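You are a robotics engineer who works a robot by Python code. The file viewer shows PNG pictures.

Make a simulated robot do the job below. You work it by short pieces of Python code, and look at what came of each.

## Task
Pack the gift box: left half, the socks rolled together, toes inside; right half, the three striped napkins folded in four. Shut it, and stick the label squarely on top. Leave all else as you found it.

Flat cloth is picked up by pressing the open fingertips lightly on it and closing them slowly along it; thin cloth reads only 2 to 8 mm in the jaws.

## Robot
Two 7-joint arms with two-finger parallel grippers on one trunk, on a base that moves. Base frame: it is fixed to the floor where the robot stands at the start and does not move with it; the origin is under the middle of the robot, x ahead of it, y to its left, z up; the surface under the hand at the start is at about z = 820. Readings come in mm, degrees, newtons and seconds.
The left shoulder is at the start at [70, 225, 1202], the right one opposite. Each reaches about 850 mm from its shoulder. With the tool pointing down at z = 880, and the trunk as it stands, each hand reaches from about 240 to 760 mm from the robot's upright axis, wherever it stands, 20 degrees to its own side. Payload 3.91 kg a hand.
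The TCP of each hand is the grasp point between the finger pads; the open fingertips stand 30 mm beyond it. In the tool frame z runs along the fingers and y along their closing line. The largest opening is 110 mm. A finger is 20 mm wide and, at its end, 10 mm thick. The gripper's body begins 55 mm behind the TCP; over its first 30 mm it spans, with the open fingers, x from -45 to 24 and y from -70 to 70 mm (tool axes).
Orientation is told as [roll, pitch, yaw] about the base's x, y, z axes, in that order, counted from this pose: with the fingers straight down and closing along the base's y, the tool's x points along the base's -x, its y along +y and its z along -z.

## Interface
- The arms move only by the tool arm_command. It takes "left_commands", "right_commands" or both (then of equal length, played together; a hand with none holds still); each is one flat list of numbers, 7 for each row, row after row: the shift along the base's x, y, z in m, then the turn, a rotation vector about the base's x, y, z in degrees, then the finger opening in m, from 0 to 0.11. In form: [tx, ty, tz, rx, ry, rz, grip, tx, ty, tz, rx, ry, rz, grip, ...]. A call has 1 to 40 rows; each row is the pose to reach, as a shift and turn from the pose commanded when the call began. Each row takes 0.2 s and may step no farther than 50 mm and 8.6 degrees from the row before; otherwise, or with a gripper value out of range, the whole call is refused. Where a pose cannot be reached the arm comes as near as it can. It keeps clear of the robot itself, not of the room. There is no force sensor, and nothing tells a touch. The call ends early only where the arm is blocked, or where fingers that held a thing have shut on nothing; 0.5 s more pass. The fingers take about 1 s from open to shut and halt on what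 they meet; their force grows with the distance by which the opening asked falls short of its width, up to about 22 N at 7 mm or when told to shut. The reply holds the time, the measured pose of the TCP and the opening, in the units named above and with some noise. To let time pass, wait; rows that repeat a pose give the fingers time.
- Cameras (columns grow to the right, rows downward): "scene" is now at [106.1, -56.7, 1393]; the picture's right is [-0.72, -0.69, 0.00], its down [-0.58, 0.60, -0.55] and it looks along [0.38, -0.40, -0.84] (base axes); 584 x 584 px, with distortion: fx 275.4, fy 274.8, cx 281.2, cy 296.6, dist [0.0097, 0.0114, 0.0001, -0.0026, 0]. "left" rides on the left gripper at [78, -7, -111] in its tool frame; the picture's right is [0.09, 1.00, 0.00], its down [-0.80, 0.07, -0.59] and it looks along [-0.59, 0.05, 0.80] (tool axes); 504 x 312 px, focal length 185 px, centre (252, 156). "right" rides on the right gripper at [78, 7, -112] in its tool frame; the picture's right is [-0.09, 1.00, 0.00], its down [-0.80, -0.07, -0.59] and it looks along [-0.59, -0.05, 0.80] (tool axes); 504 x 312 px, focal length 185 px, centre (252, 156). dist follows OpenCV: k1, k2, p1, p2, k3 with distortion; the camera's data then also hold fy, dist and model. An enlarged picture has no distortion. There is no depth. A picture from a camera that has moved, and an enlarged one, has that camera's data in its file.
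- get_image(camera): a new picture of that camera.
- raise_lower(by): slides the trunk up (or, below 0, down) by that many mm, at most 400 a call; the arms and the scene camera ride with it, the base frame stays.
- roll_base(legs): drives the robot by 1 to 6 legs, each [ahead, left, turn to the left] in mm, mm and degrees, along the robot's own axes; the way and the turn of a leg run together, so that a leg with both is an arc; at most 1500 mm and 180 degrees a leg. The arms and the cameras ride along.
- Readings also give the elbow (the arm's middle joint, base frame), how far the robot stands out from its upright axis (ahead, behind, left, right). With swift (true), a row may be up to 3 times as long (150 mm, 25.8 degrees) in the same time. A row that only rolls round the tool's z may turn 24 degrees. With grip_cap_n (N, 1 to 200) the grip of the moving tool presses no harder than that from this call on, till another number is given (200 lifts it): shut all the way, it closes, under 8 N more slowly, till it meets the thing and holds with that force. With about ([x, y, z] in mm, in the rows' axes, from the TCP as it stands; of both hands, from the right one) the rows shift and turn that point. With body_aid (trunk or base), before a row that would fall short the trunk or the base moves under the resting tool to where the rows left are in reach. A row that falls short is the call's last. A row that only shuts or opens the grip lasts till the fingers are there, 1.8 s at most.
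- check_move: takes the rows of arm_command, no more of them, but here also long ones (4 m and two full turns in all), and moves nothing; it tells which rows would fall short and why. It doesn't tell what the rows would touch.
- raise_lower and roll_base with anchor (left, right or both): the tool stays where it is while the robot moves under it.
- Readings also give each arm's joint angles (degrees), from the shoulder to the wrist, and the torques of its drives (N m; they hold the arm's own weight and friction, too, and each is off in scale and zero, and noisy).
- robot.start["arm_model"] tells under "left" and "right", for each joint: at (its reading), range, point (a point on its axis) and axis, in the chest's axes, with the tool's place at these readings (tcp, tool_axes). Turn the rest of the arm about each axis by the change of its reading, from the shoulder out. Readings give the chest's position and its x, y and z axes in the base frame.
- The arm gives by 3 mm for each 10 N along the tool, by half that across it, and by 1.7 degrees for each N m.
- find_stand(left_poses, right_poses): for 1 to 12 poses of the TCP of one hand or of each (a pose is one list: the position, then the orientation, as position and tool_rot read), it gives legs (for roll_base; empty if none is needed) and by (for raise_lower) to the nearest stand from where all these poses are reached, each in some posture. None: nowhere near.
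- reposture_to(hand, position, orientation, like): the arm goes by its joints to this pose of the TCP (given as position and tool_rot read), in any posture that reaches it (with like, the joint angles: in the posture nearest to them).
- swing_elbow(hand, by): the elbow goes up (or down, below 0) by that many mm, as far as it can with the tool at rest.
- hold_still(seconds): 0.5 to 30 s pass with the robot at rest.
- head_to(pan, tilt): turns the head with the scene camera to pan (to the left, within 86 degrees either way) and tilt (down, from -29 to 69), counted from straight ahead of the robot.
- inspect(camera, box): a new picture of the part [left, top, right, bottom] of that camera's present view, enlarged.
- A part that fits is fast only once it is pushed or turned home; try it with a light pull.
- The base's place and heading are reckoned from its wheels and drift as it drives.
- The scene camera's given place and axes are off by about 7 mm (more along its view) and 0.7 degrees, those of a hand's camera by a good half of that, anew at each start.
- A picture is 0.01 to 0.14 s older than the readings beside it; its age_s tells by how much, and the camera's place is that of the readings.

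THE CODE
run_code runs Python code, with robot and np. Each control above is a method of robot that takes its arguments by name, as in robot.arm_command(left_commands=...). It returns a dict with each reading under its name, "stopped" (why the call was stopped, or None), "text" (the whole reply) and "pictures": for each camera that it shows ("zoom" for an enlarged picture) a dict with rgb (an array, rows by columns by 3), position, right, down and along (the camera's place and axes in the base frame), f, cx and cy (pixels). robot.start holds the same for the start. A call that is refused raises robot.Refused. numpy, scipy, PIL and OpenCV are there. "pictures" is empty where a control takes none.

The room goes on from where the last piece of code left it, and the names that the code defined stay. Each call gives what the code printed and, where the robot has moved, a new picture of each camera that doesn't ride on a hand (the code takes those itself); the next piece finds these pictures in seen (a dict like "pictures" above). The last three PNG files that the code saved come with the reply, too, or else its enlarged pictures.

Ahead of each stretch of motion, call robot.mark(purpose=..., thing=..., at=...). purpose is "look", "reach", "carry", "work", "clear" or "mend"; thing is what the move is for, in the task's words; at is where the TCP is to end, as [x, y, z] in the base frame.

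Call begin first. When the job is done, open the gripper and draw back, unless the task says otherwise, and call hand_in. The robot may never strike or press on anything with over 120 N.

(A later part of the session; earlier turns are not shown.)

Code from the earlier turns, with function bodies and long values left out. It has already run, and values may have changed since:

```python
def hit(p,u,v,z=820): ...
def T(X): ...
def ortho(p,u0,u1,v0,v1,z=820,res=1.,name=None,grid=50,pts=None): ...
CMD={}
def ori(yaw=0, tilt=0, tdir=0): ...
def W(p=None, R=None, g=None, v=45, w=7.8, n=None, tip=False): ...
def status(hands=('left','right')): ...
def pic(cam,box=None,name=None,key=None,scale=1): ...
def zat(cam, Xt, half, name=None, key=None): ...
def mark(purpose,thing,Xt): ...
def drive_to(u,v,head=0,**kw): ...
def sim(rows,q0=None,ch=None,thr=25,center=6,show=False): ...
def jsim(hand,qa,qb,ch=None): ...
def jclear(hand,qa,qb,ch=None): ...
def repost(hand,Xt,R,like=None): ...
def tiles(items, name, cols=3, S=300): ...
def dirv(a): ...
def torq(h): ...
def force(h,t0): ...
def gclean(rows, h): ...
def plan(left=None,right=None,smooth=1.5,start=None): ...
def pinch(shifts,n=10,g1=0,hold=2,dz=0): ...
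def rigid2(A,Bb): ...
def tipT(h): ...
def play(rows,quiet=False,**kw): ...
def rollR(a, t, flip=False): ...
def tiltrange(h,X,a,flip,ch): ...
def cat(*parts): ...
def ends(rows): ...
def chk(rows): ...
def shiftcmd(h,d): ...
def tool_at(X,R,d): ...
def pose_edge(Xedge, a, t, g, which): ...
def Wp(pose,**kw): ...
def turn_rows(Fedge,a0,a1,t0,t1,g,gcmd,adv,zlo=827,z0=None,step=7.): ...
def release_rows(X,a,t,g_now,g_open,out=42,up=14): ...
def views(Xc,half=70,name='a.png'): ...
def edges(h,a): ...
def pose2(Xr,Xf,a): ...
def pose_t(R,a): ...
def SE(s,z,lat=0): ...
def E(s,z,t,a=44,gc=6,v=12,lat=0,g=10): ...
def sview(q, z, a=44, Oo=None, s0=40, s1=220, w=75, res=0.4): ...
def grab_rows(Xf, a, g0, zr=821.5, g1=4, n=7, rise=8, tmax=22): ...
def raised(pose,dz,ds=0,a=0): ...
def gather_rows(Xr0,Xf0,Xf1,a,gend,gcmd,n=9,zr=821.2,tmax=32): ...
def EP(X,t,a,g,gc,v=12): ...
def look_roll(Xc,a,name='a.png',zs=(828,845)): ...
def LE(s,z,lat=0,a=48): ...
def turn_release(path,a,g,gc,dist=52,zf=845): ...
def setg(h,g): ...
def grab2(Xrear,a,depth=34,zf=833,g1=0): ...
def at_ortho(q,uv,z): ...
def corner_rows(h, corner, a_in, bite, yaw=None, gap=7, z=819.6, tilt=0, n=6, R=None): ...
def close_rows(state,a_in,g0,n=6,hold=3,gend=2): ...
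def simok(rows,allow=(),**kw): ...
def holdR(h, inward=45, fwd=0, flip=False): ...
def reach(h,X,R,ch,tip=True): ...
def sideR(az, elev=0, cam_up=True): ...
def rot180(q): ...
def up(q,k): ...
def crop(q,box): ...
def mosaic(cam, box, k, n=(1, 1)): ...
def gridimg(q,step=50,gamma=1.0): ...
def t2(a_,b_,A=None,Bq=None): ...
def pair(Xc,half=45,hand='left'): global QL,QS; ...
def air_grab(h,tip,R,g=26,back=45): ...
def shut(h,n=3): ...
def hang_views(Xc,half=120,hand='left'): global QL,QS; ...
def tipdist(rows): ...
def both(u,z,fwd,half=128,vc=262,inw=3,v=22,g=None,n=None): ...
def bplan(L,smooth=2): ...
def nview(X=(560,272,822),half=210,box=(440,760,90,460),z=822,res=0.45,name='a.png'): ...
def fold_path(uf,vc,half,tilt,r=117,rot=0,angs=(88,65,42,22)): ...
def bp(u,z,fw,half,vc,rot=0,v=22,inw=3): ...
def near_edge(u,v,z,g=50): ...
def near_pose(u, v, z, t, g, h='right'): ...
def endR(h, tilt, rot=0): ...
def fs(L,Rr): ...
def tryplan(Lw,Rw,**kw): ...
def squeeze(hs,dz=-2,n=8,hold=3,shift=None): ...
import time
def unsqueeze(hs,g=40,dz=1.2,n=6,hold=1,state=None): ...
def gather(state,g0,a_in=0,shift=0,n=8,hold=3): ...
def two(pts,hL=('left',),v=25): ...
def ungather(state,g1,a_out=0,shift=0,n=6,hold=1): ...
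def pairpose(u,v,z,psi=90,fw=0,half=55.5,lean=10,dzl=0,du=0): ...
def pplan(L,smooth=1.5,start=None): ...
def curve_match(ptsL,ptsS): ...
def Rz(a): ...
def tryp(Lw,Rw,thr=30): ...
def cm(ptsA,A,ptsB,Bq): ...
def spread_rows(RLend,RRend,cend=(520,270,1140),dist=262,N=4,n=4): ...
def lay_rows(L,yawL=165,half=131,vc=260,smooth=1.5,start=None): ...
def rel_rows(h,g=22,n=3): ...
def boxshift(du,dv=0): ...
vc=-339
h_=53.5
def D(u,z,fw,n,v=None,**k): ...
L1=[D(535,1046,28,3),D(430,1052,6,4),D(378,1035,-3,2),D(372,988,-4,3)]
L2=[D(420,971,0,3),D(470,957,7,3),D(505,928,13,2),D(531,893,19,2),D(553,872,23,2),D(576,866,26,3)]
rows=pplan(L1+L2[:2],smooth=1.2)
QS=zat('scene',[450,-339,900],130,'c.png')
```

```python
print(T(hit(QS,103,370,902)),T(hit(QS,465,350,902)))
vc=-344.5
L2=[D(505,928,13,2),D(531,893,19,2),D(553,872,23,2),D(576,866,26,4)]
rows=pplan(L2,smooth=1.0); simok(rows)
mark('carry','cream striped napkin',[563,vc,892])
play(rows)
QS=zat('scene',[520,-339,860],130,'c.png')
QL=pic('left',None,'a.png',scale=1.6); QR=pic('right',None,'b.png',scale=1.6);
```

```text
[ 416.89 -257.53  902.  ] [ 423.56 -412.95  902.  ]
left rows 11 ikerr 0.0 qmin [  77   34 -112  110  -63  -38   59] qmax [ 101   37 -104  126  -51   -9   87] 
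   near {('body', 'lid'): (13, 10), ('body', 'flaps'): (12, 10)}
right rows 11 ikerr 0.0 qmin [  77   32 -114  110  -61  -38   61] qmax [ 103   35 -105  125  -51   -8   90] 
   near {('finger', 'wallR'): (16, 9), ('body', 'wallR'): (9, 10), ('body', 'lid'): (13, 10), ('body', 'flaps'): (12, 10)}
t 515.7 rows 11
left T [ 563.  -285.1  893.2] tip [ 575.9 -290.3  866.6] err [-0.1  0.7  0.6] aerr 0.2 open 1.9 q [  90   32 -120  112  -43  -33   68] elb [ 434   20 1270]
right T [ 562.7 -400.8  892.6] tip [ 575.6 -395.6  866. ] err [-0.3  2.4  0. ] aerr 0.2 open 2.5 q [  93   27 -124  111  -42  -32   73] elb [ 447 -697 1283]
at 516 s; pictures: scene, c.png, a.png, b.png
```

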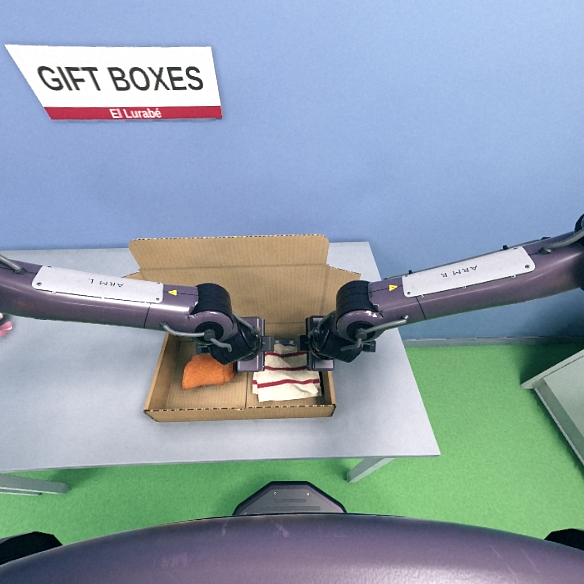

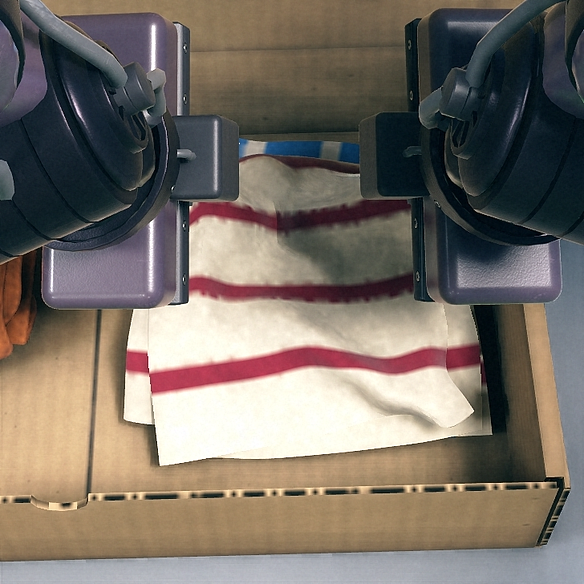

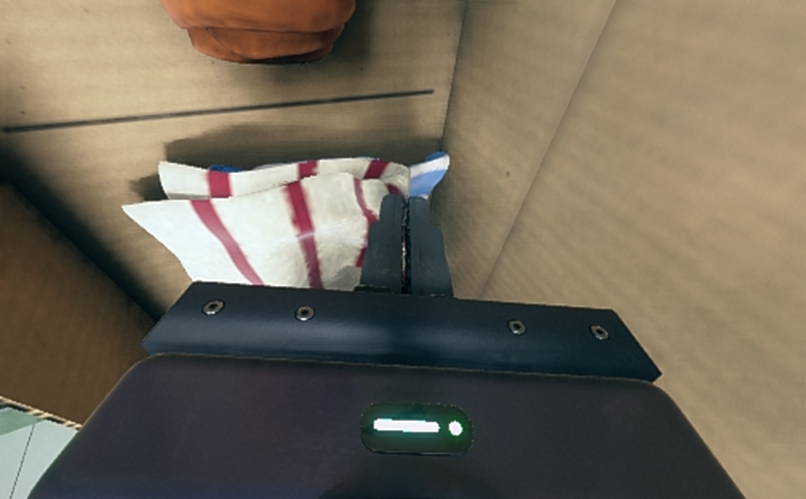

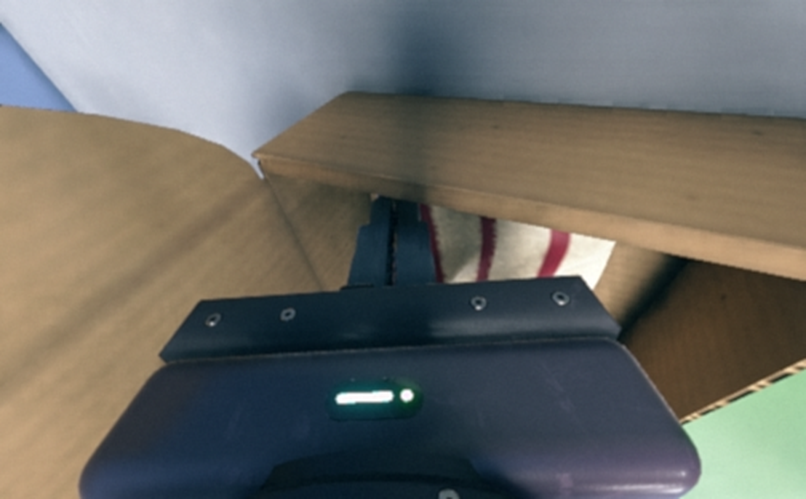

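```python
L=[D(577,867,26,1,g=10),D(579,869,27,3,g=22),D(579,870,27,1,g=22),D(583,905,31,3,g=22),D(545,960,24,3,g=24,half=70),D(480,985,10,3,g=30,half=100)]
rows=pplan(L,smooth=0.8); simok(rows)
mark('clear','cream striped napkin',[475,vc,1015])
play(rows,grip_cap_n=200)
QL=pic('left',[190,50,350,170],'a.png')
QS=zat('scene',[520,-340,850],130,'c.png'); ortho(QS,420,640,-450,-230,z=845,res=0.35,name='b.png',grid=20);
```

```text
left rows 15 ikerr 0.0 qmin [  78   33 -117  111  -72  -41   60] qmax [ 99  48 -97 132 -45  -7  82] 
   near {('finger', 'wallB'): (19, 6), ('finger', 'lid'): (16, 7), ('finger', 'flaps'): (15, 7), ('body', 'lid'): (12, 1), ('body', 'flaps'): (11, 1)}
right rows 15 ikerr 0.0 qmin [  80   30 -120  111  -71  -41   62] qmax [ 99  46 -98 132 -44  -7  83] 
   near {('finger', 'wallR'): (15, 3), ('finger', 'wallB'): (19, 6), ('finger', 'lid'): (16, 7), ('finger', 'flaps'): (15, 7), ('body', 'wallR'): (9, 0), ('body', 'lid'): (12, 1), ('body', 'flaps'): (11, 1)}
t 520.2 rows 15
left T [ 474.6 -238.  1014.7] tip [ 479.7 -243.2  985.6] err [-0.3  1.3  0.6] aerr 0.1 open 29.8 q [ 107   47 -110  133  -66   -5   83] elb [ 380   83 1337]
right T [ 475.2 -447.4 1014.2] tip [ 480.3 -442.2  985.1] err [0.3 2.3 0.1] aerr 0.1 open 30.1 q [ 111   43 -113  133  -63   -5   87] elb [ 393 -765 1353]
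at 520 s; pictures: scene, a.png, c.png, b.png
```

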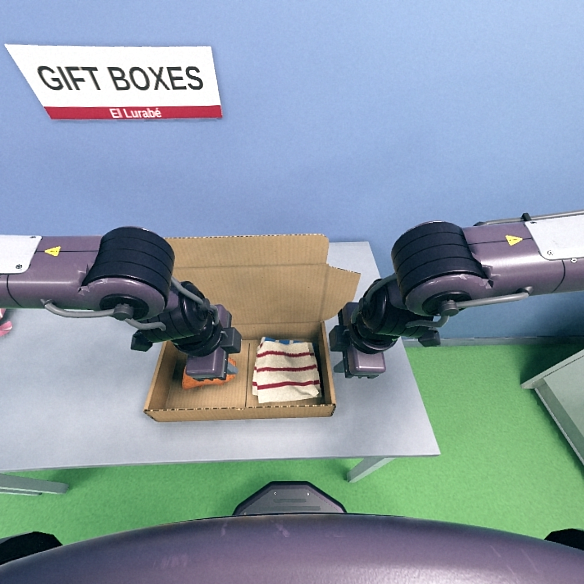

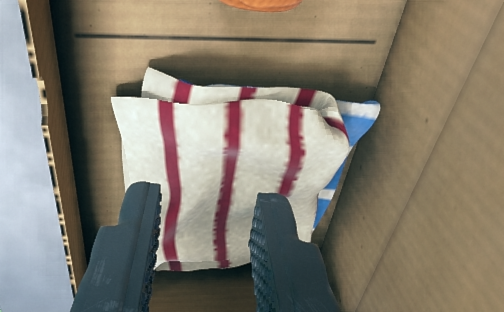

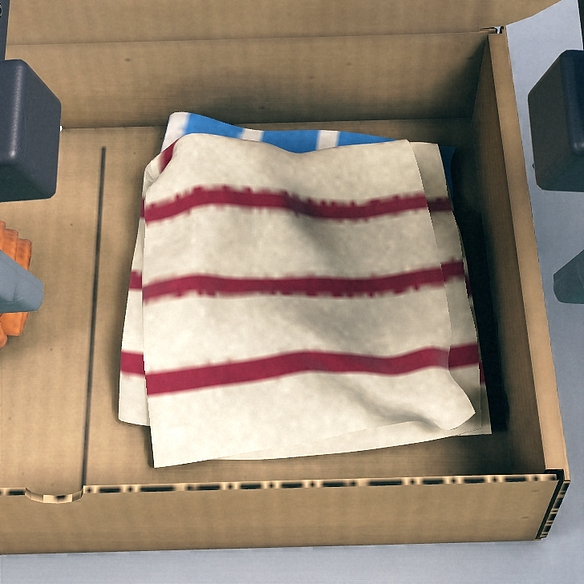

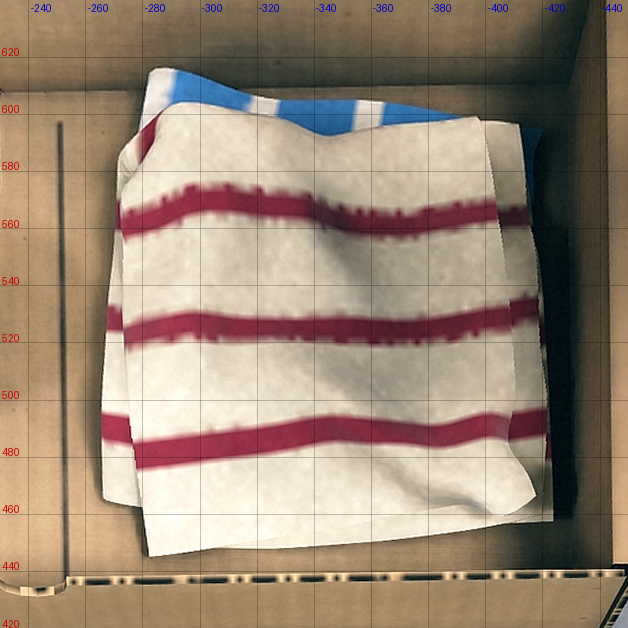

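```python
for a,b in [((110,97),(155,467)),((148,68),(118,420)),((166,101),(148,383)),((235,101),(143,292)),((380,104),(173,114))]:
    print(t2(a,b,QL,QS))
cm([(297,130),(293,165),(232,150),(224,210)],QL,[(146,212),(200,197),(260,198),(320,210),(370,210),(425,203)],QS);
mark('reach','pink striped napkin',[480,400,1015])
drive_to(108,300,0)
q=zat('scene',[740,510,830],150,'a.png')
status()
```

```text
(array([ 450.8, -281.6,  831. ]), [0.8, 0.8])
(array([ 472.5, -264.6,  828.8]), [1.5, 1.5])
(array([ 482.6, -277.9,  842.7]), [0.6, 0.6])
(array([ 521.7, -274.2,  849.1]), [0.7, 0.7])
(array([ 621.8, -282.7,  834.7]), [0.4, 0.4])
(297, 130) (array([ 561.7, -289.5,  855.2]), [0.0, 0.0])
(293, 165) (array([ 571. , -323.8,  841.3]), [0.0, 0.0])
(232, 150) (array([ 519.5, -277.1,  905.4]), [10.6, 10.6])
(224, 210) (array([ 505.4, -282.4,  941.8]), [6.1, 6.1])
base [106.6 300.9   0. ] -0.4 None [420.0, 260.0, 500.0, 490.0]
left T [ 482.6  412.  1014.8] tip [487.6 406.8 985.7] err [0. 0. 0.] aerr 0.0 open 29.8 q [ 107   47 -110  133  -66   -5   83] elb [ 389  734 1337]
right T [ 481.6  202.9 1014.4] tip [486.8 208.1 985.3] err [0. 0. 0.] aerr 0.0 open 30.1 q [ 111   43 -113  133  -63   -5   87] elb [ 398 -114 1353]
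at 524 s; pictures: scene, a.png
```

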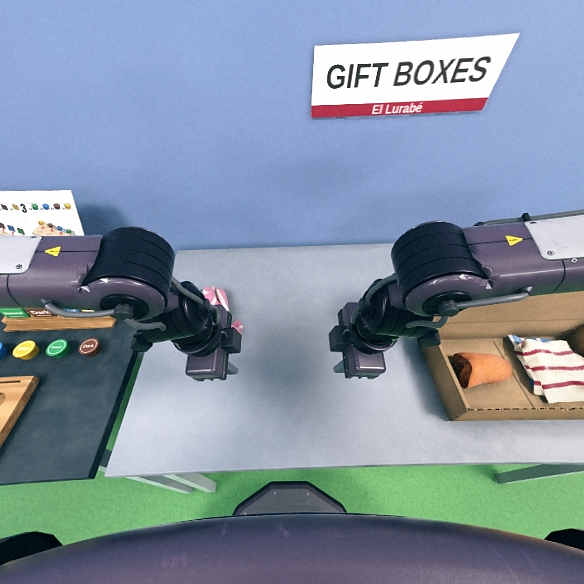

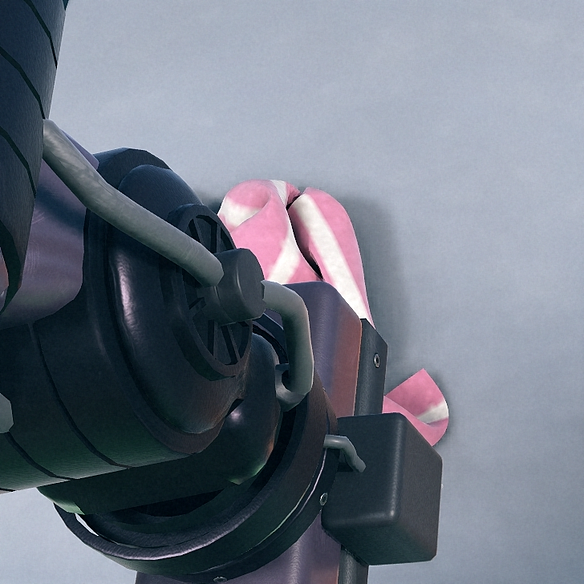

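```python
Lw=[W([600,425,945],ori(282,5,0),34,tip=True,v=40),W([690,430,885],ori(295,0,0),34,tip=True,v=30)]
rows=tryp(Lw,None)
mark('reach','pink striped napkin',[690,430,915])
play(rows)
QL=pic('left',[170,10,340,130],'a.png'); QS=zat('scene',[685,440,830],60,'c.png'); ortho(QL,630,740,390,500,z=823,res=0.2,name='b.png',grid=10);
```

```text
left rows 9 ikerr 0.0 qmin [  92   16 -116   64  -68   -5   75] qmax [ 107   45 -110  130  -66   13   83] 
   near {}
OK 9
t 527.0 rows 9
left T [689.5 431.9 914.7] tip [689.6 431.9 884.7] err [-0.5  1.9 -0.3] aerr 0.2 open 33.8 q [  92   18 -116   66  -68   12   76] elb [ 471  600 1282]
at 527 s; pictures: scene, a.png, c.png, b.png
```

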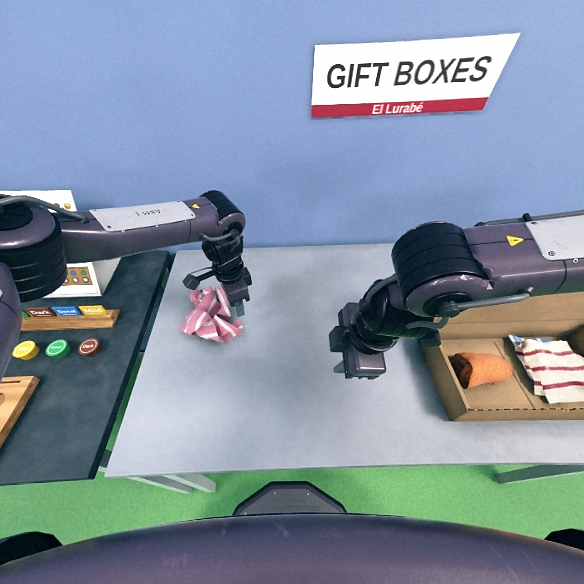

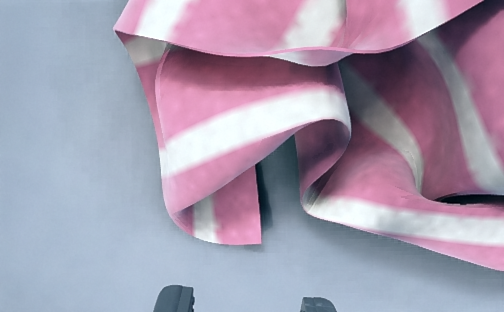

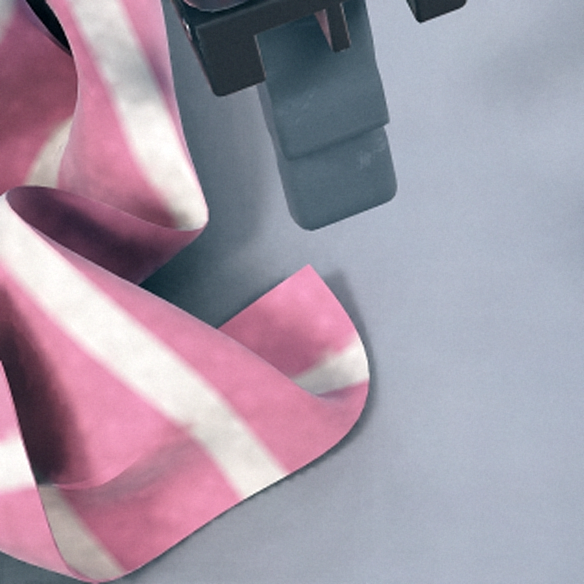

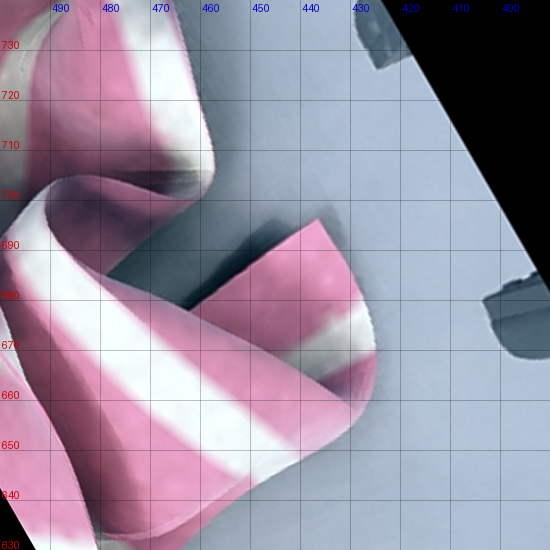

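```python
print('corner',t2((261,244),(310,264),QL,QS))
print('stripe end',t2((215,242),(361,342),QL,QS), t2((194,237),(368,378),QL,QS))
print('band stripe end',t2((162,178),(288,476),QL,QS), t2((161,146),(243,499),QL,QS))
cm([(259,210),(257,180)],QL,[(310,264),(218,328)],QS);
cm([(175,212),(200,197),(230,180),(257,164)],QL,[(335,402),(290,378),(218,328),(140,284)],QS);
```

```text
corner (array([695.1, 437.7, 826.3]), [0.4, 0.4])
stripe end (array([678.9, 426.5, 820.6]), [0.2, 0.2]) (array([669.9, 424.2, 820.9]), [0.4, 0.4])
band stripe end (array([648. , 438.9, 818.9]), [0.5, 0.5]) (array([643.2, 448.5, 817.3]), [0.3, 0.3])
(259, 210) (array([688. , 448.2, 823.5]), [0.1, 0.1])
(257, 180) (array([681.8, 457.1, 821.5]), [0.5, 0.5])
(175, 212) (array([658.1, 434.7, 836.4]), [0.0, 0.0])
(200, 197) (array([663.4, 446.5, 843.4]), [0.0, 0.0])
(230, 180) (array([669.6, 457.9, 847.1]), [0.0, 0.0])
(257, 164) (array([674.8, 467.4, 848.9]), [0.0, 0.0])
at 527 s; pictures: none, as the robot has not moved
```

```python
QS=zat('scene',[730,520,835],125,'c.png'); QL=pic('left',None,'a.png',scale=2); QR=pic('right',None,'b.png',scale=2)
```

```text
at 527 s; pictures: c.png, a.png, b.png
```

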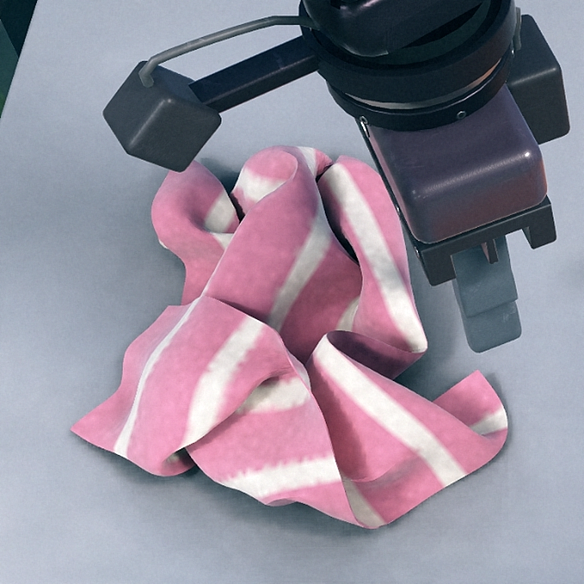

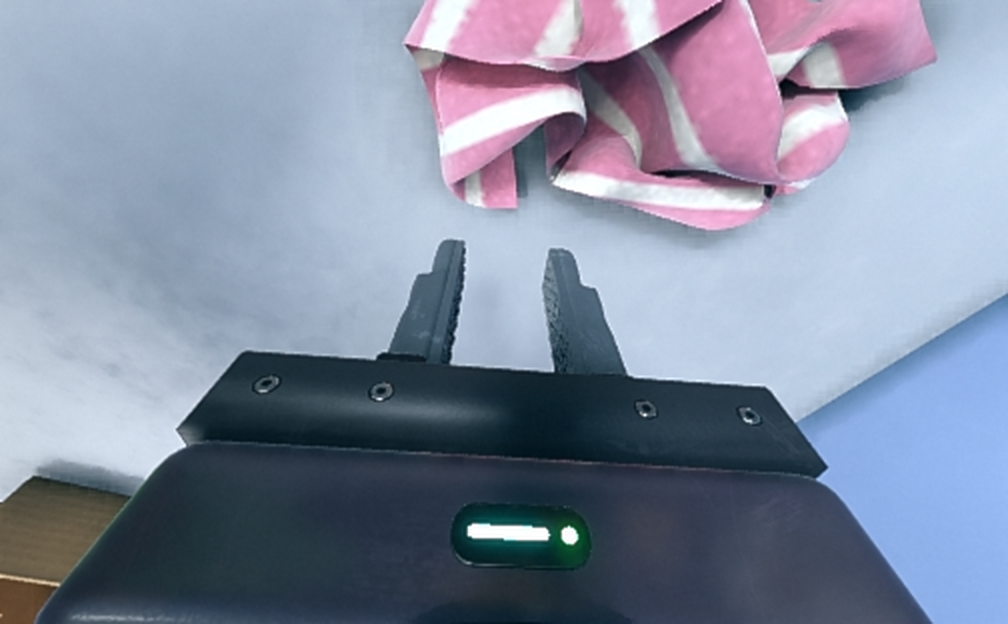

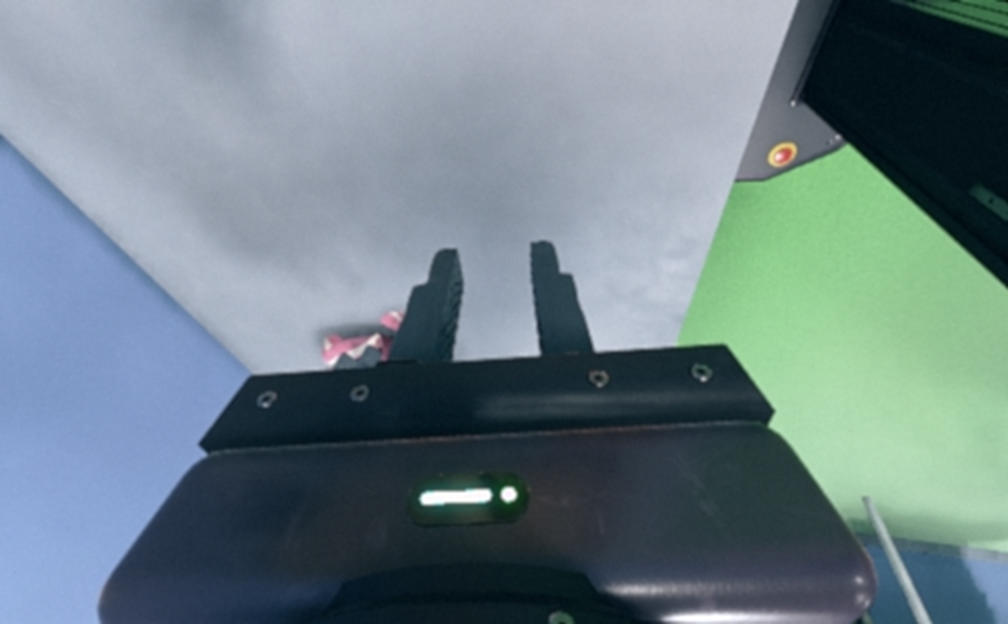

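```python
c=T(hit(QS,70,430,822)); print(c, T(hit(QS,125,460,824)),T(hit(QS,125,370,835)))
Lw=[W([678,520,900],ori(280,0,0),36,tip=True,v=35),W([668,592,888],ori(262,0,0),36,tip=True,v=30)]
rows=tryp(Lw,None)
mark('reach','pink striped napkin',[668,592,918])
play(rows)
QL=pic('left',[170,20,340,140],'a.png'); QS=zat('scene',[675,580,830],60,'c.png'); ortho(QL,630,740,530,640,z=823,res=0.2,name='b.png',grid=10);
```

```text
[670.99 605.81 822.  ] [654.62 578.98 824.  ] [691.65 583.58 835.  ]
left rows 7 ikerr 0.0 qmin [  92   18 -118   65  -68   10   28] qmax [  96   39 -116   74  -67   12   73] 
   near {}
OK 7
t 529.5 rows 7
left T [668.2 594.4 917.5] tip [668.3 594.3 887.5] err [ 0.2  2.4 -0.5] aerr 0.4 open 33.8 q [ 100   39 -126   77  -62   14   32] elb [ 423  701 1306]
at 530 s; pictures: scene, a.png, c.png, b.png
```

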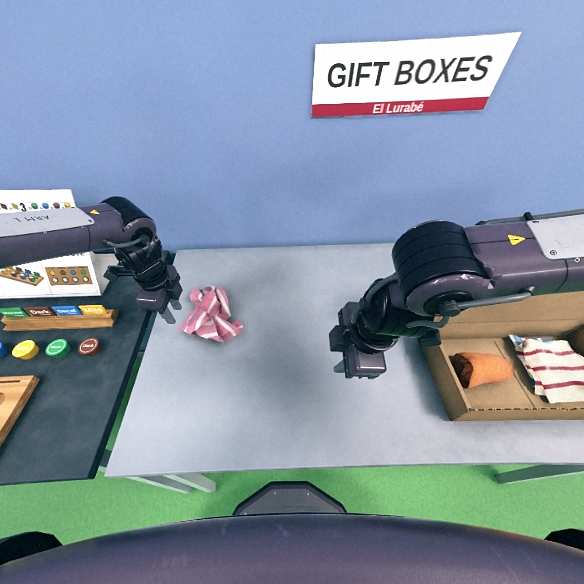

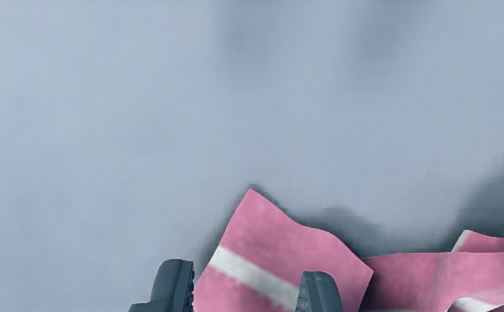

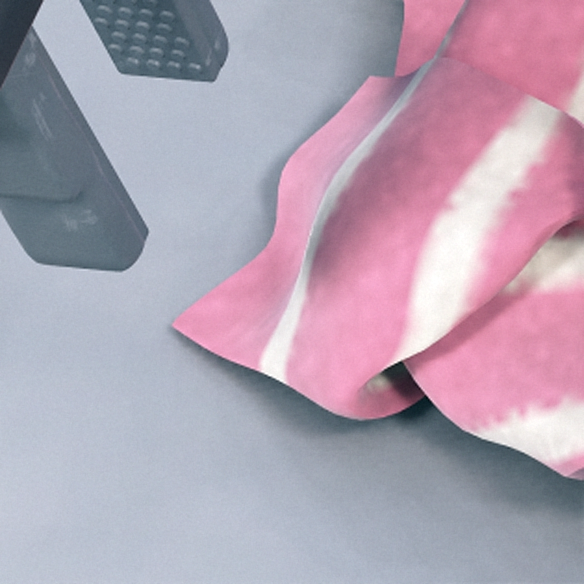

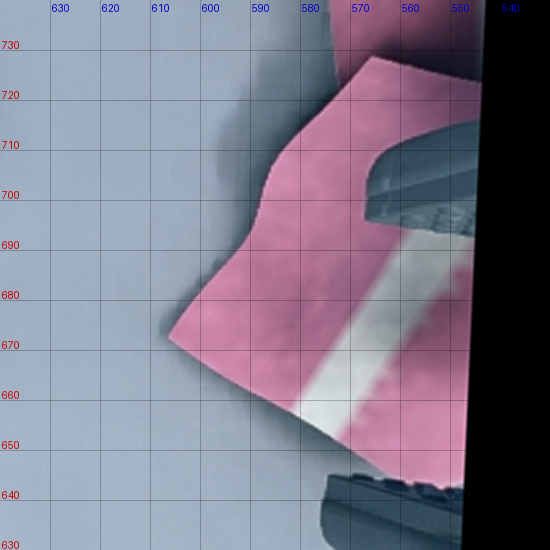

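```python
print('corner',t2((250,188),(172,325),QL,QS))
print('stripe end',t2((218,246),(259,369),QL,QS), t2((208,264),(286,383),QL,QS))
print('ea'); cm([(275,205),(300,224),(328,232),(350,250),(373,270)],QL,[(172,325),(225,280),(272,240),(280,175),(320,130),(370,76)],QS)
print('stripe'); cm([(240,266),(265,282),(290,296)],QL,[(272,376),(290,320),(312,250),(330,195),(370,145),(410,95)],QS);
```

```text
corner (array([672.4, 606.1, 820.9]), [0.3, 0.3])
stripe end (array([657.3, 583.2, 826.9]), [0.2, 0.2]) (array([652.4, 576. , 829.4]), [0.3, 0.3])
ea
(275, 205) (array([683. , 598.1, 820.5]), [0.1, 0.1])
(300, 224) (array([694. , 589.6, 822.2]), [0.1, 0.1])
(328, 232) (array([705.4, 588. , 828.3]), [0.1, 0.1])
(350, 250) (array([714.9, 580.6, 831.2]), [0.0, 0.0])
(373, 270) (array([725.3, 572. , 834.4]), [0.1, 0.1])
stripe
(240, 266) (array([667. , 576.4, 833.9]), [0.0, 0.0])
(265, 282) (array([677.6, 572.2, 841.7]), [0.0, 0.0])
(290, 296) (array([687.8, 568.1, 847.1]), [0.1, 0.1])
at 530 s; pictures: none, as the robot has not moved
```

```python
Lw=[W([669,582,868],ori(326),34,tip=True,w=8.3),W([669,580.5,820.5],tip=True,v=13)]
rows=plan(Lw,None,smooth=0.8); simok(rows,allow=('table',))
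mark('reach','pink striped napkin',[669,580,851])
play(rows)
QL=pic('left',[170,60,340,170],'a.png'); QS=zat('scene',[670,580,830],60,'c.png');
```

```text
left rows 13 ikerr 0.0 qmin [  81   36 -121   66  -70    3   34] qmax [  97   39 -109   75  -65   12   89] 
   near {('finger', 'table'): (2, 12)}
t 532.5 rows 13
left T [669.5 582.6 852.5] tip [669.4 582.4 822.5] err [0.5 2.1 2. ] aerr 0.3 open 33.8 q [  83   36 -112   67  -63    5   89] elb [ 431  690 1244]
at 533 s; pictures: scene, a.png, c.png
```

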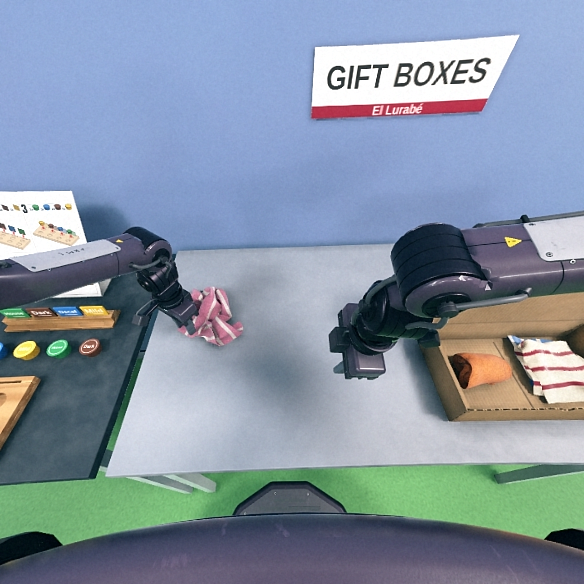

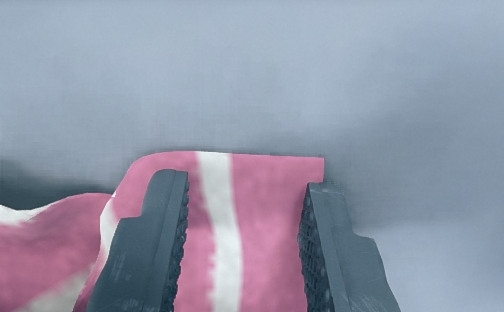

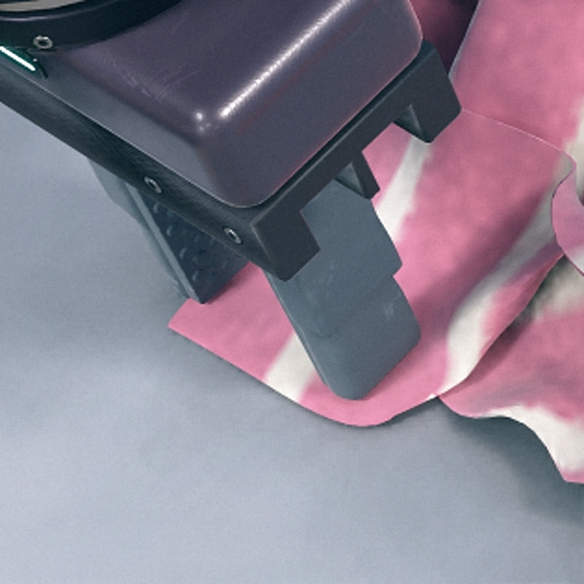

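```python
rows={'left':gather(CMD['left'],34,n=8,hold=2)}
mark('reach','pink striped napkin',[669,580,851])
play(rows,grip_cap_n=22); setg('left',0)
QL=pic('left',[190,70,320,150],'a.png'); QS=zat('scene',[670,580,830],60,'c.png');
```

```text
t 536.9 rows 10
left T [668.9 581.9 852.6] tip [669.  581.9 822.6] err [-0.1  1.4  2.1] aerr 0.3 open 5.3 q [  83   37 -112   67  -63    5   89] elb [ 429  690 1243]
at 537 s; pictures: scene, a.png, c.png
```

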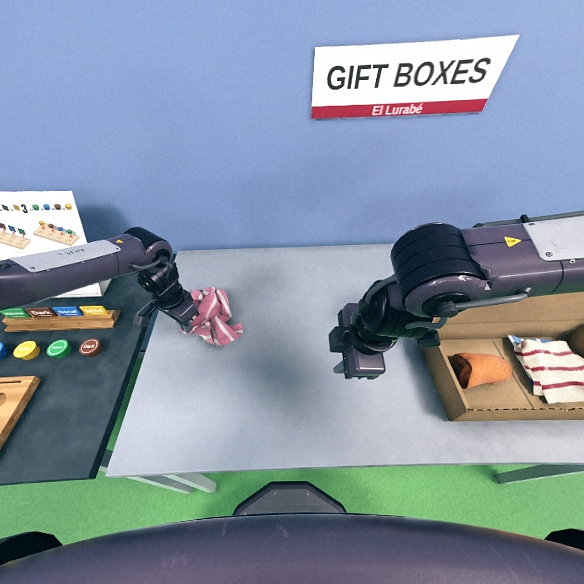

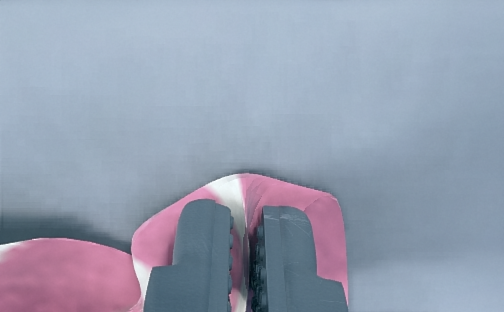

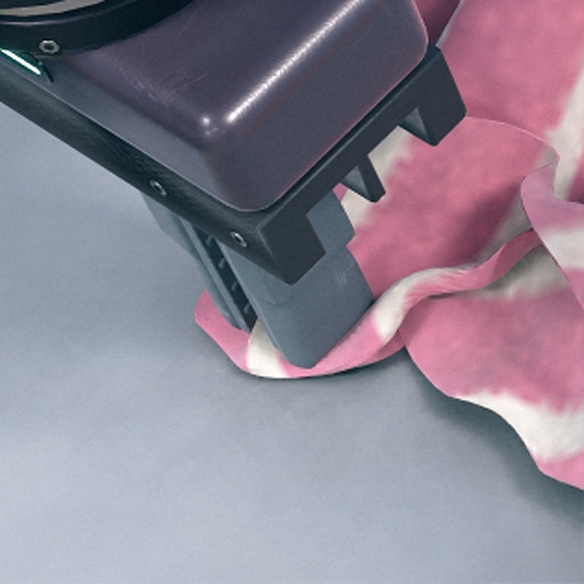

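```python
rows=plan([W([669,581,845],None,0,tip=True,v=9),W([665,570,915],None,0,tip=True,v=25)],None); simok(rows,allow=('table',))
mark('carry','pink striped napkin',[665,570,945])
play(rows)
QL=pic('left',[170,50,340,160],'a.png')
QS=zat('scene',[665,570,880],90,'c.png');
```

```text
left rows 8 ikerr 0.0 qmin [  83   36 -111   66  -73    4   88] qmax [  94   39 -108   76  -64    7   94] 
   near {('finger', 'table'): (5, 0)}
t 539.0 rows 8
left T [664.9 572.4 944.4] tip [665.  572.4 914.4] err [-0.1  2.4 -0.6] aerr 0.3 open 1.9 q [  94   41 -110   78  -74    6   94] elb [ 420  709 1288]
at 539 s; pictures: scene, a.png, c.png
```

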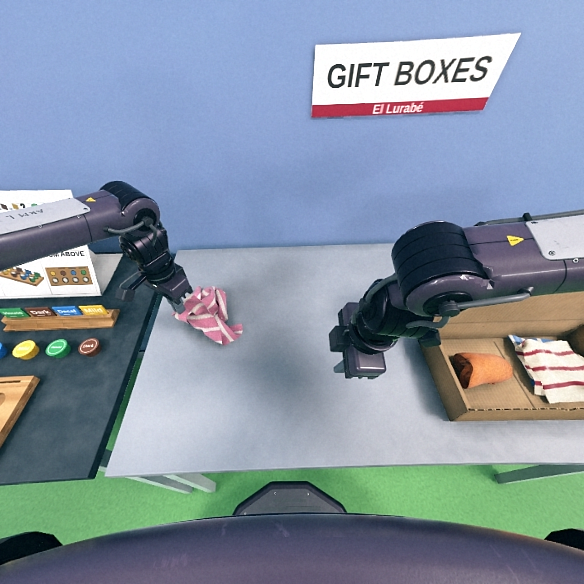

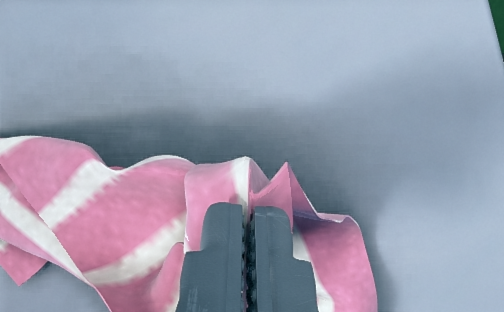

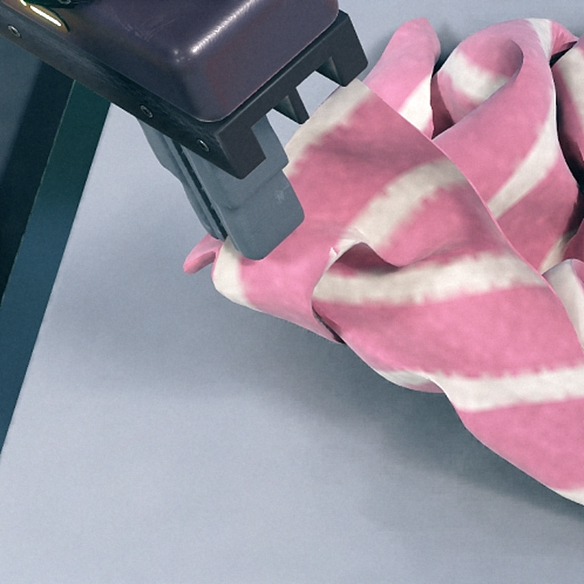

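```python
Lw=[W([655,535,1030],ori(285,5,300),0,tip=True,v=30),W([630,450,1150],ori(220,12,310),0,tip=True,v=30),W([600,365,1238],ori(140,16,330),0,tip=True,v=25)]
Rw=[W([500,200,1000],holdR('right',45,5),30,tip=True,v=30),W([515,205,1000],sideR(65,0,False),32,tip=True,v=30)]
rows=tryp(Lw,Rw); print(tipdist(rows))
mark('carry','pink striped napkin',[593,369,1267])
play(rows)
time.sleep(1.5)
QS=zat('scene',[600,360,1040],190,'a.png')
QR=pic('right',None,'b.png',scale=2); QL=pic('left',[170,30,350,160],'c.png')
```

```text
left rows 26 ikerr 0.0 qmin [  96   25 -120   78  -74    8  -52] qmax [ 145   41 -112  101  -69   37   92] 
   near {}
right rows 26 ikerr 0.0 qmin [  36   47 -112  118  -62   -4   48] qmax [109  83 -90 133  26  32  83] 
   near {}
OK 26
[406, 398, 390, 382, 376, 370, 361, 351, 342, 334, 327, 320, 315, 311, 308, 305, 303, 301, 299, 298, 297, 297, 297, 298, 299, 299]
t 545.0 rows 26
left T [ 592.7  370.  1266.3] tip [ 599.9  365.8 1237.5] err [-0.1  0.8 -0.5] aerr 0.2 open 1.9 q [ 147   26 -117  102  -66   38  -51] elb [ 339  642 1506]
right T [ 502.2  177.4 1000.1] tip [ 514.9  204.6 1000.1] err [-0.1 -0.4  0.1] aerr 0.1 open 30.1 q [  66   74 -124  118   34   30   56] elb [ 260 -207 1229]
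at 546 s; pictures: scene, a.png, b.png, c.png
```

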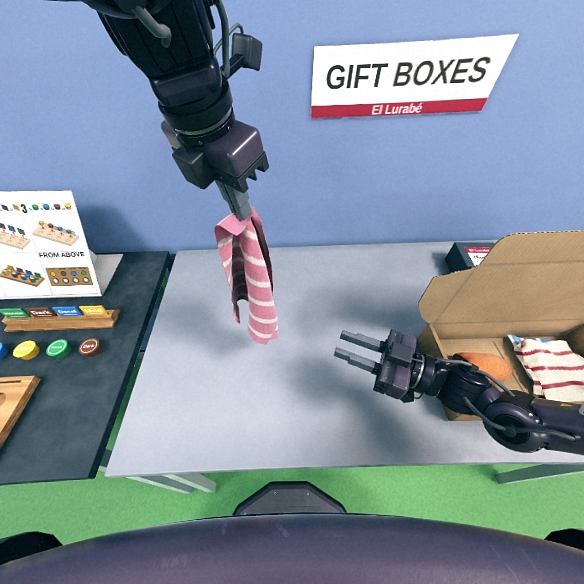

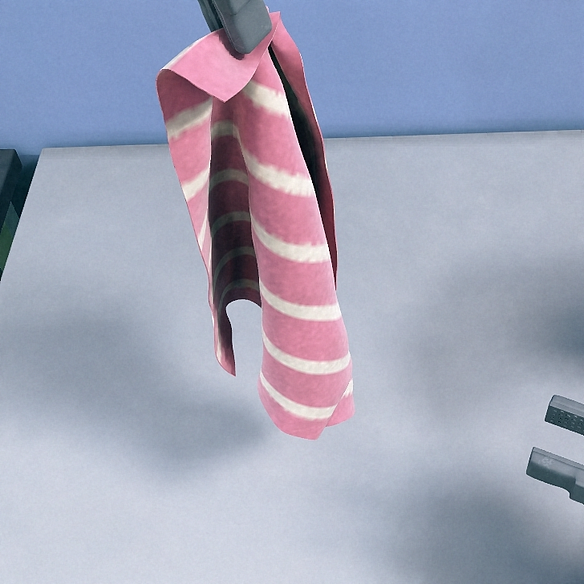

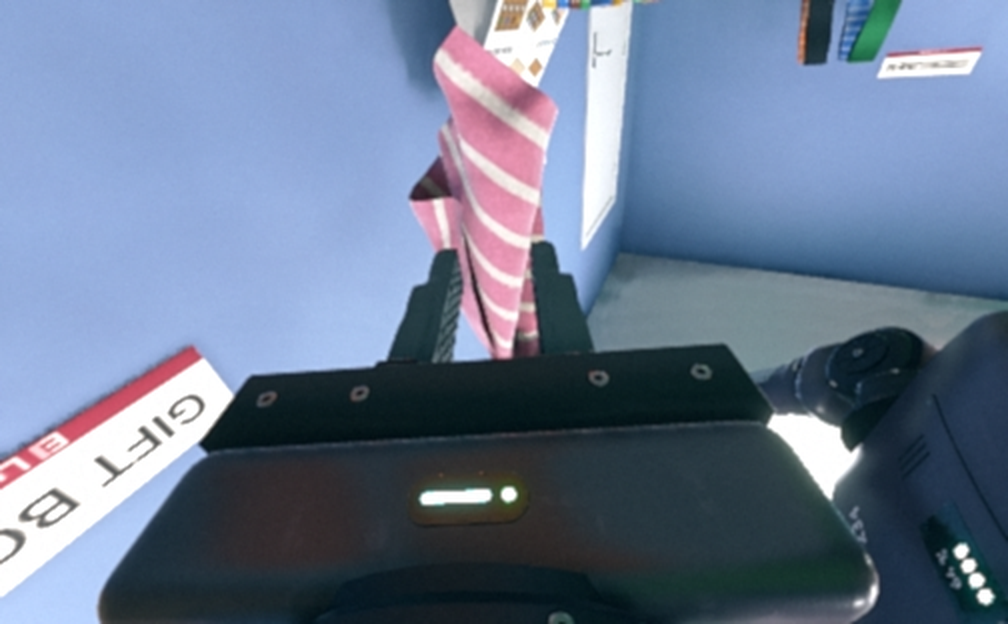

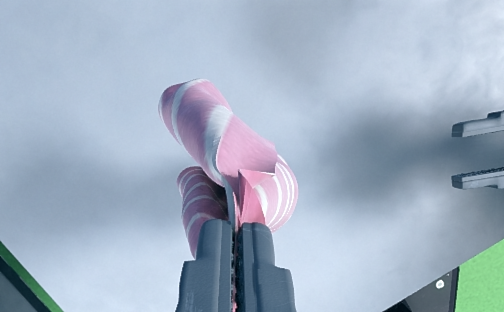

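```python
QS=zat('scene',[598,368,1222],55,'a.png')
QL=pic('left',[205,50,300,135],'b.png')
QS2=zat('scene',[600,360,1010],110,'c.png')
```

```text
at 546 s; pictures: a.png, b.png, c.png
```

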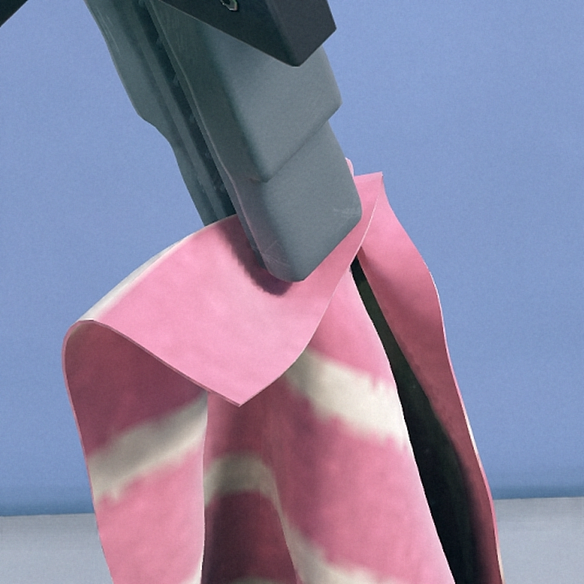

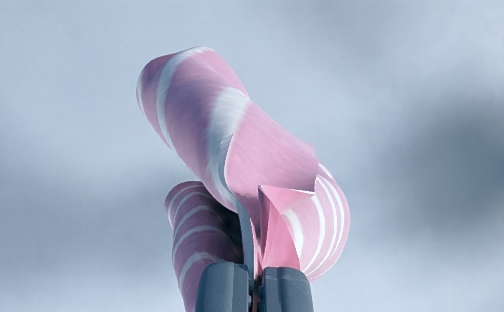

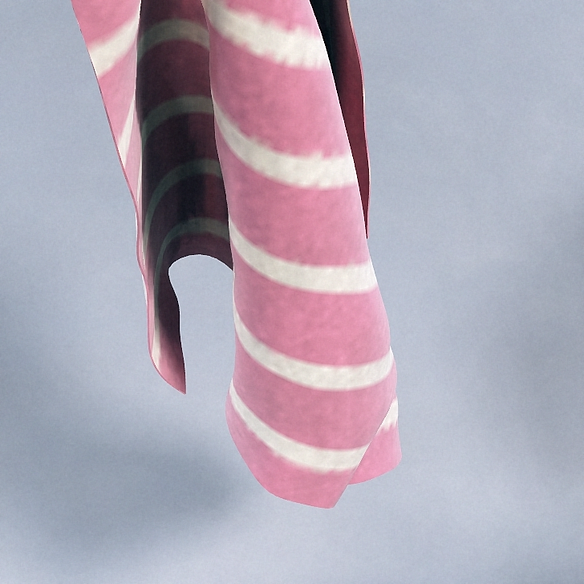

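```python
QR=pic('right',[190,0,300,135],'b.png'); QS2=zat('scene',[600,360,1010],110,'c.png')
for z in (1020,1000,980,960): print('B',z,T(hit(QS2,185,393,z)))
QL=pic('left',[205,50,300,135],'a.png')
```

```text
B 1020 [ 548.12  395.11 1020.  ]
B 1000 [ 561.61  398.89 1000.  ]
B 980 [575.11 402.68 980.  ]
B 960 [588.61 406.46 960.  ]
at 546 s; pictures: b.png, c.png, a.png
```

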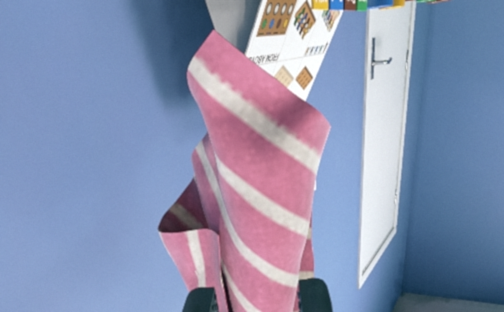

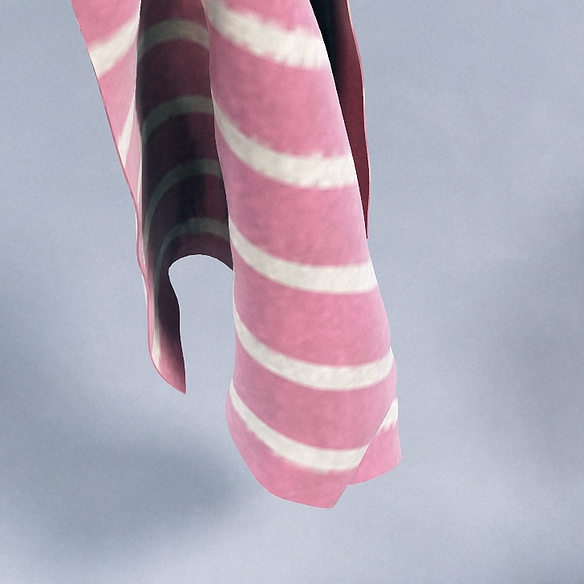

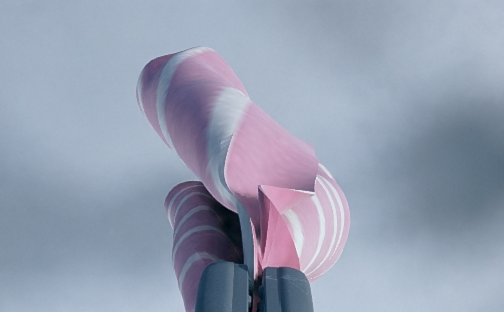

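```python
print('D',t2((219,234),(318,165),QR,QL), t2((219,234),(367,240),QR,QS2))
print('D hem'); cm([(200,229),(180,232),(160,230)],QR,[(318,165),(280,125),(250,98),(215,50),(170,53)],QL)
print('tube',t2((330,125),(335,507),QR,QS2), t2((215,30),(400,465),QR,QS2), t2((330,125),(228,425),QR,QS2))
print('A',t2((240,405),(240,405),QS,QS) if False else '')
print(T(QR['position']) if 'position' in QR else QR.keys())
```

```text
D (array([ 604.9,  326. , 1024.7]), [2.6, 2.6]) (array([ 610.9,  331.2, 1027. ]), [0.5, 0.5])
D hem
(200, 229) (array([ 627.6,  332.3, 1025.2]), [0.2, 0.2])
(180, 232) (array([ 651.5,  338.5, 1031.4]), [0.1, 0.1])
(160, 230) (array([ 671.7,  339.8, 1031.7]), [0.0, 0.0])
tube (array([533.7, 345.6, 962.8]), [0.5, 0.5]) (array([584.7, 321.2, 912.6]), [2.2, 2.2]) (array([555.3, 388.5, 973.4]), [8.3, 8.3])
A 
[443.72  79.04 922.19]
at 546 s; pictures: none, as the robot has not moved
```

```python
R0L=CMD['left'][1]
Lw=[W([620,342,1240],Rz(25)@R0L,0,tip=True,w=4),W([640,322,1242],Rz(52)@R0L,0,tip=True,w=4)]
Rw=[W([515,225,1005],sideR(50,0,False),30,tip=True,v=10,w=3)]
rows=tryp(Lw,Rw)
mark('reach','pink striped napkin',[496,202,1005])
play(rows)
time.sleep(1.8)
QS=zat('scene',[610,315,1020],110,'a.png')
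QR=pic('right',[180,10,330,135],'b.png'); QL=pic('left',[205,50,320,140],'c.png')
```

```text
left rows 15 ikerr 0.0 qmin [ 144    0 -124   80  -73   36  -51] qmax [ 146   25 -114  101  -68   44   -6] 
   near {}
right rows 15 ikerr 0.0 qmin [  31   73 -118  118   33   13   45] qmax [ 61  75 -94 125  39  29  55] 
   near {}
OK 15
t 549.8 rows 15
left T [ 632.4  320.2 1270.2] tip [ 640.1  323.3 1241.4] err [ 0.1  1.3 -0.6] aerr 0.3 open 1.9 q [ 147    1 -124   82  -71   44   -5] elb [ 352  514 1525]
right T [ 495.5  201.9 1005.1] tip [ 514.8  224.9 1005. ] err [-0.2 -0.1  0.1] aerr 0.2 open 30.1 q [  57   71 -124  126   46   11   47] elb [ 268 -201 1207]
at 551 s; pictures: scene, a.png, b.png, c.png
```

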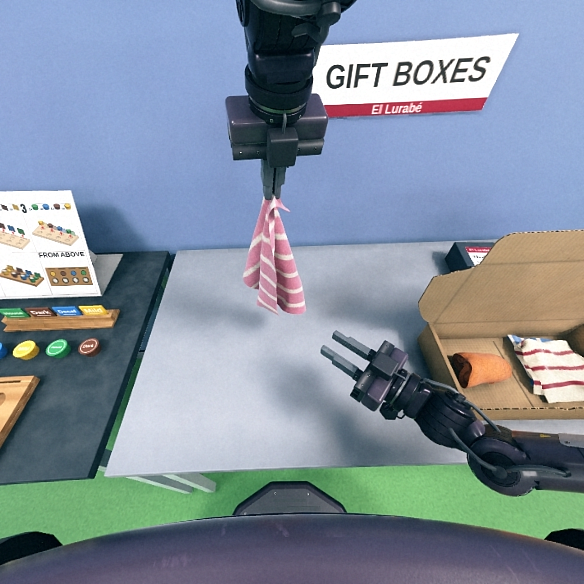

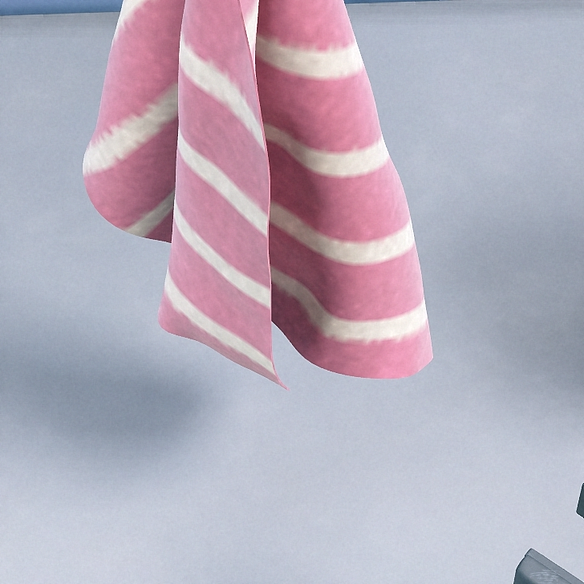

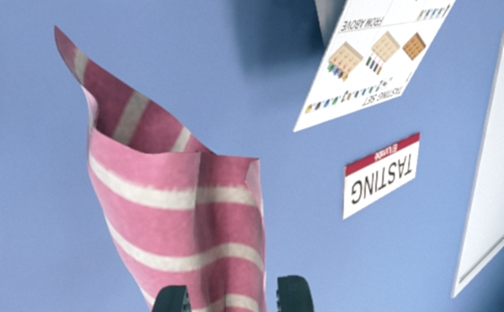

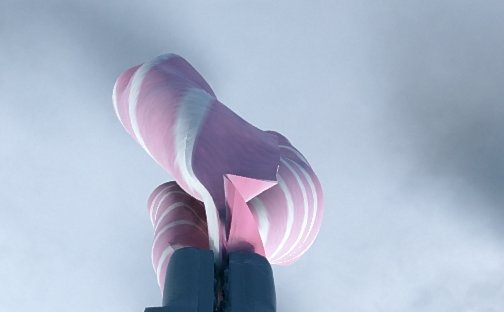

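```python
print(t2((260,159),(288,389),QR,QS))
QS=zat('scene',[600,315,1005],50,'a.png'); QR=pic('right',[225,50,295,120],'b.png')
```

```text
(array([583.3, 320. , 987.7]), [5.3, 5.3])
at 551 s; pictures: a.png, b.png
```

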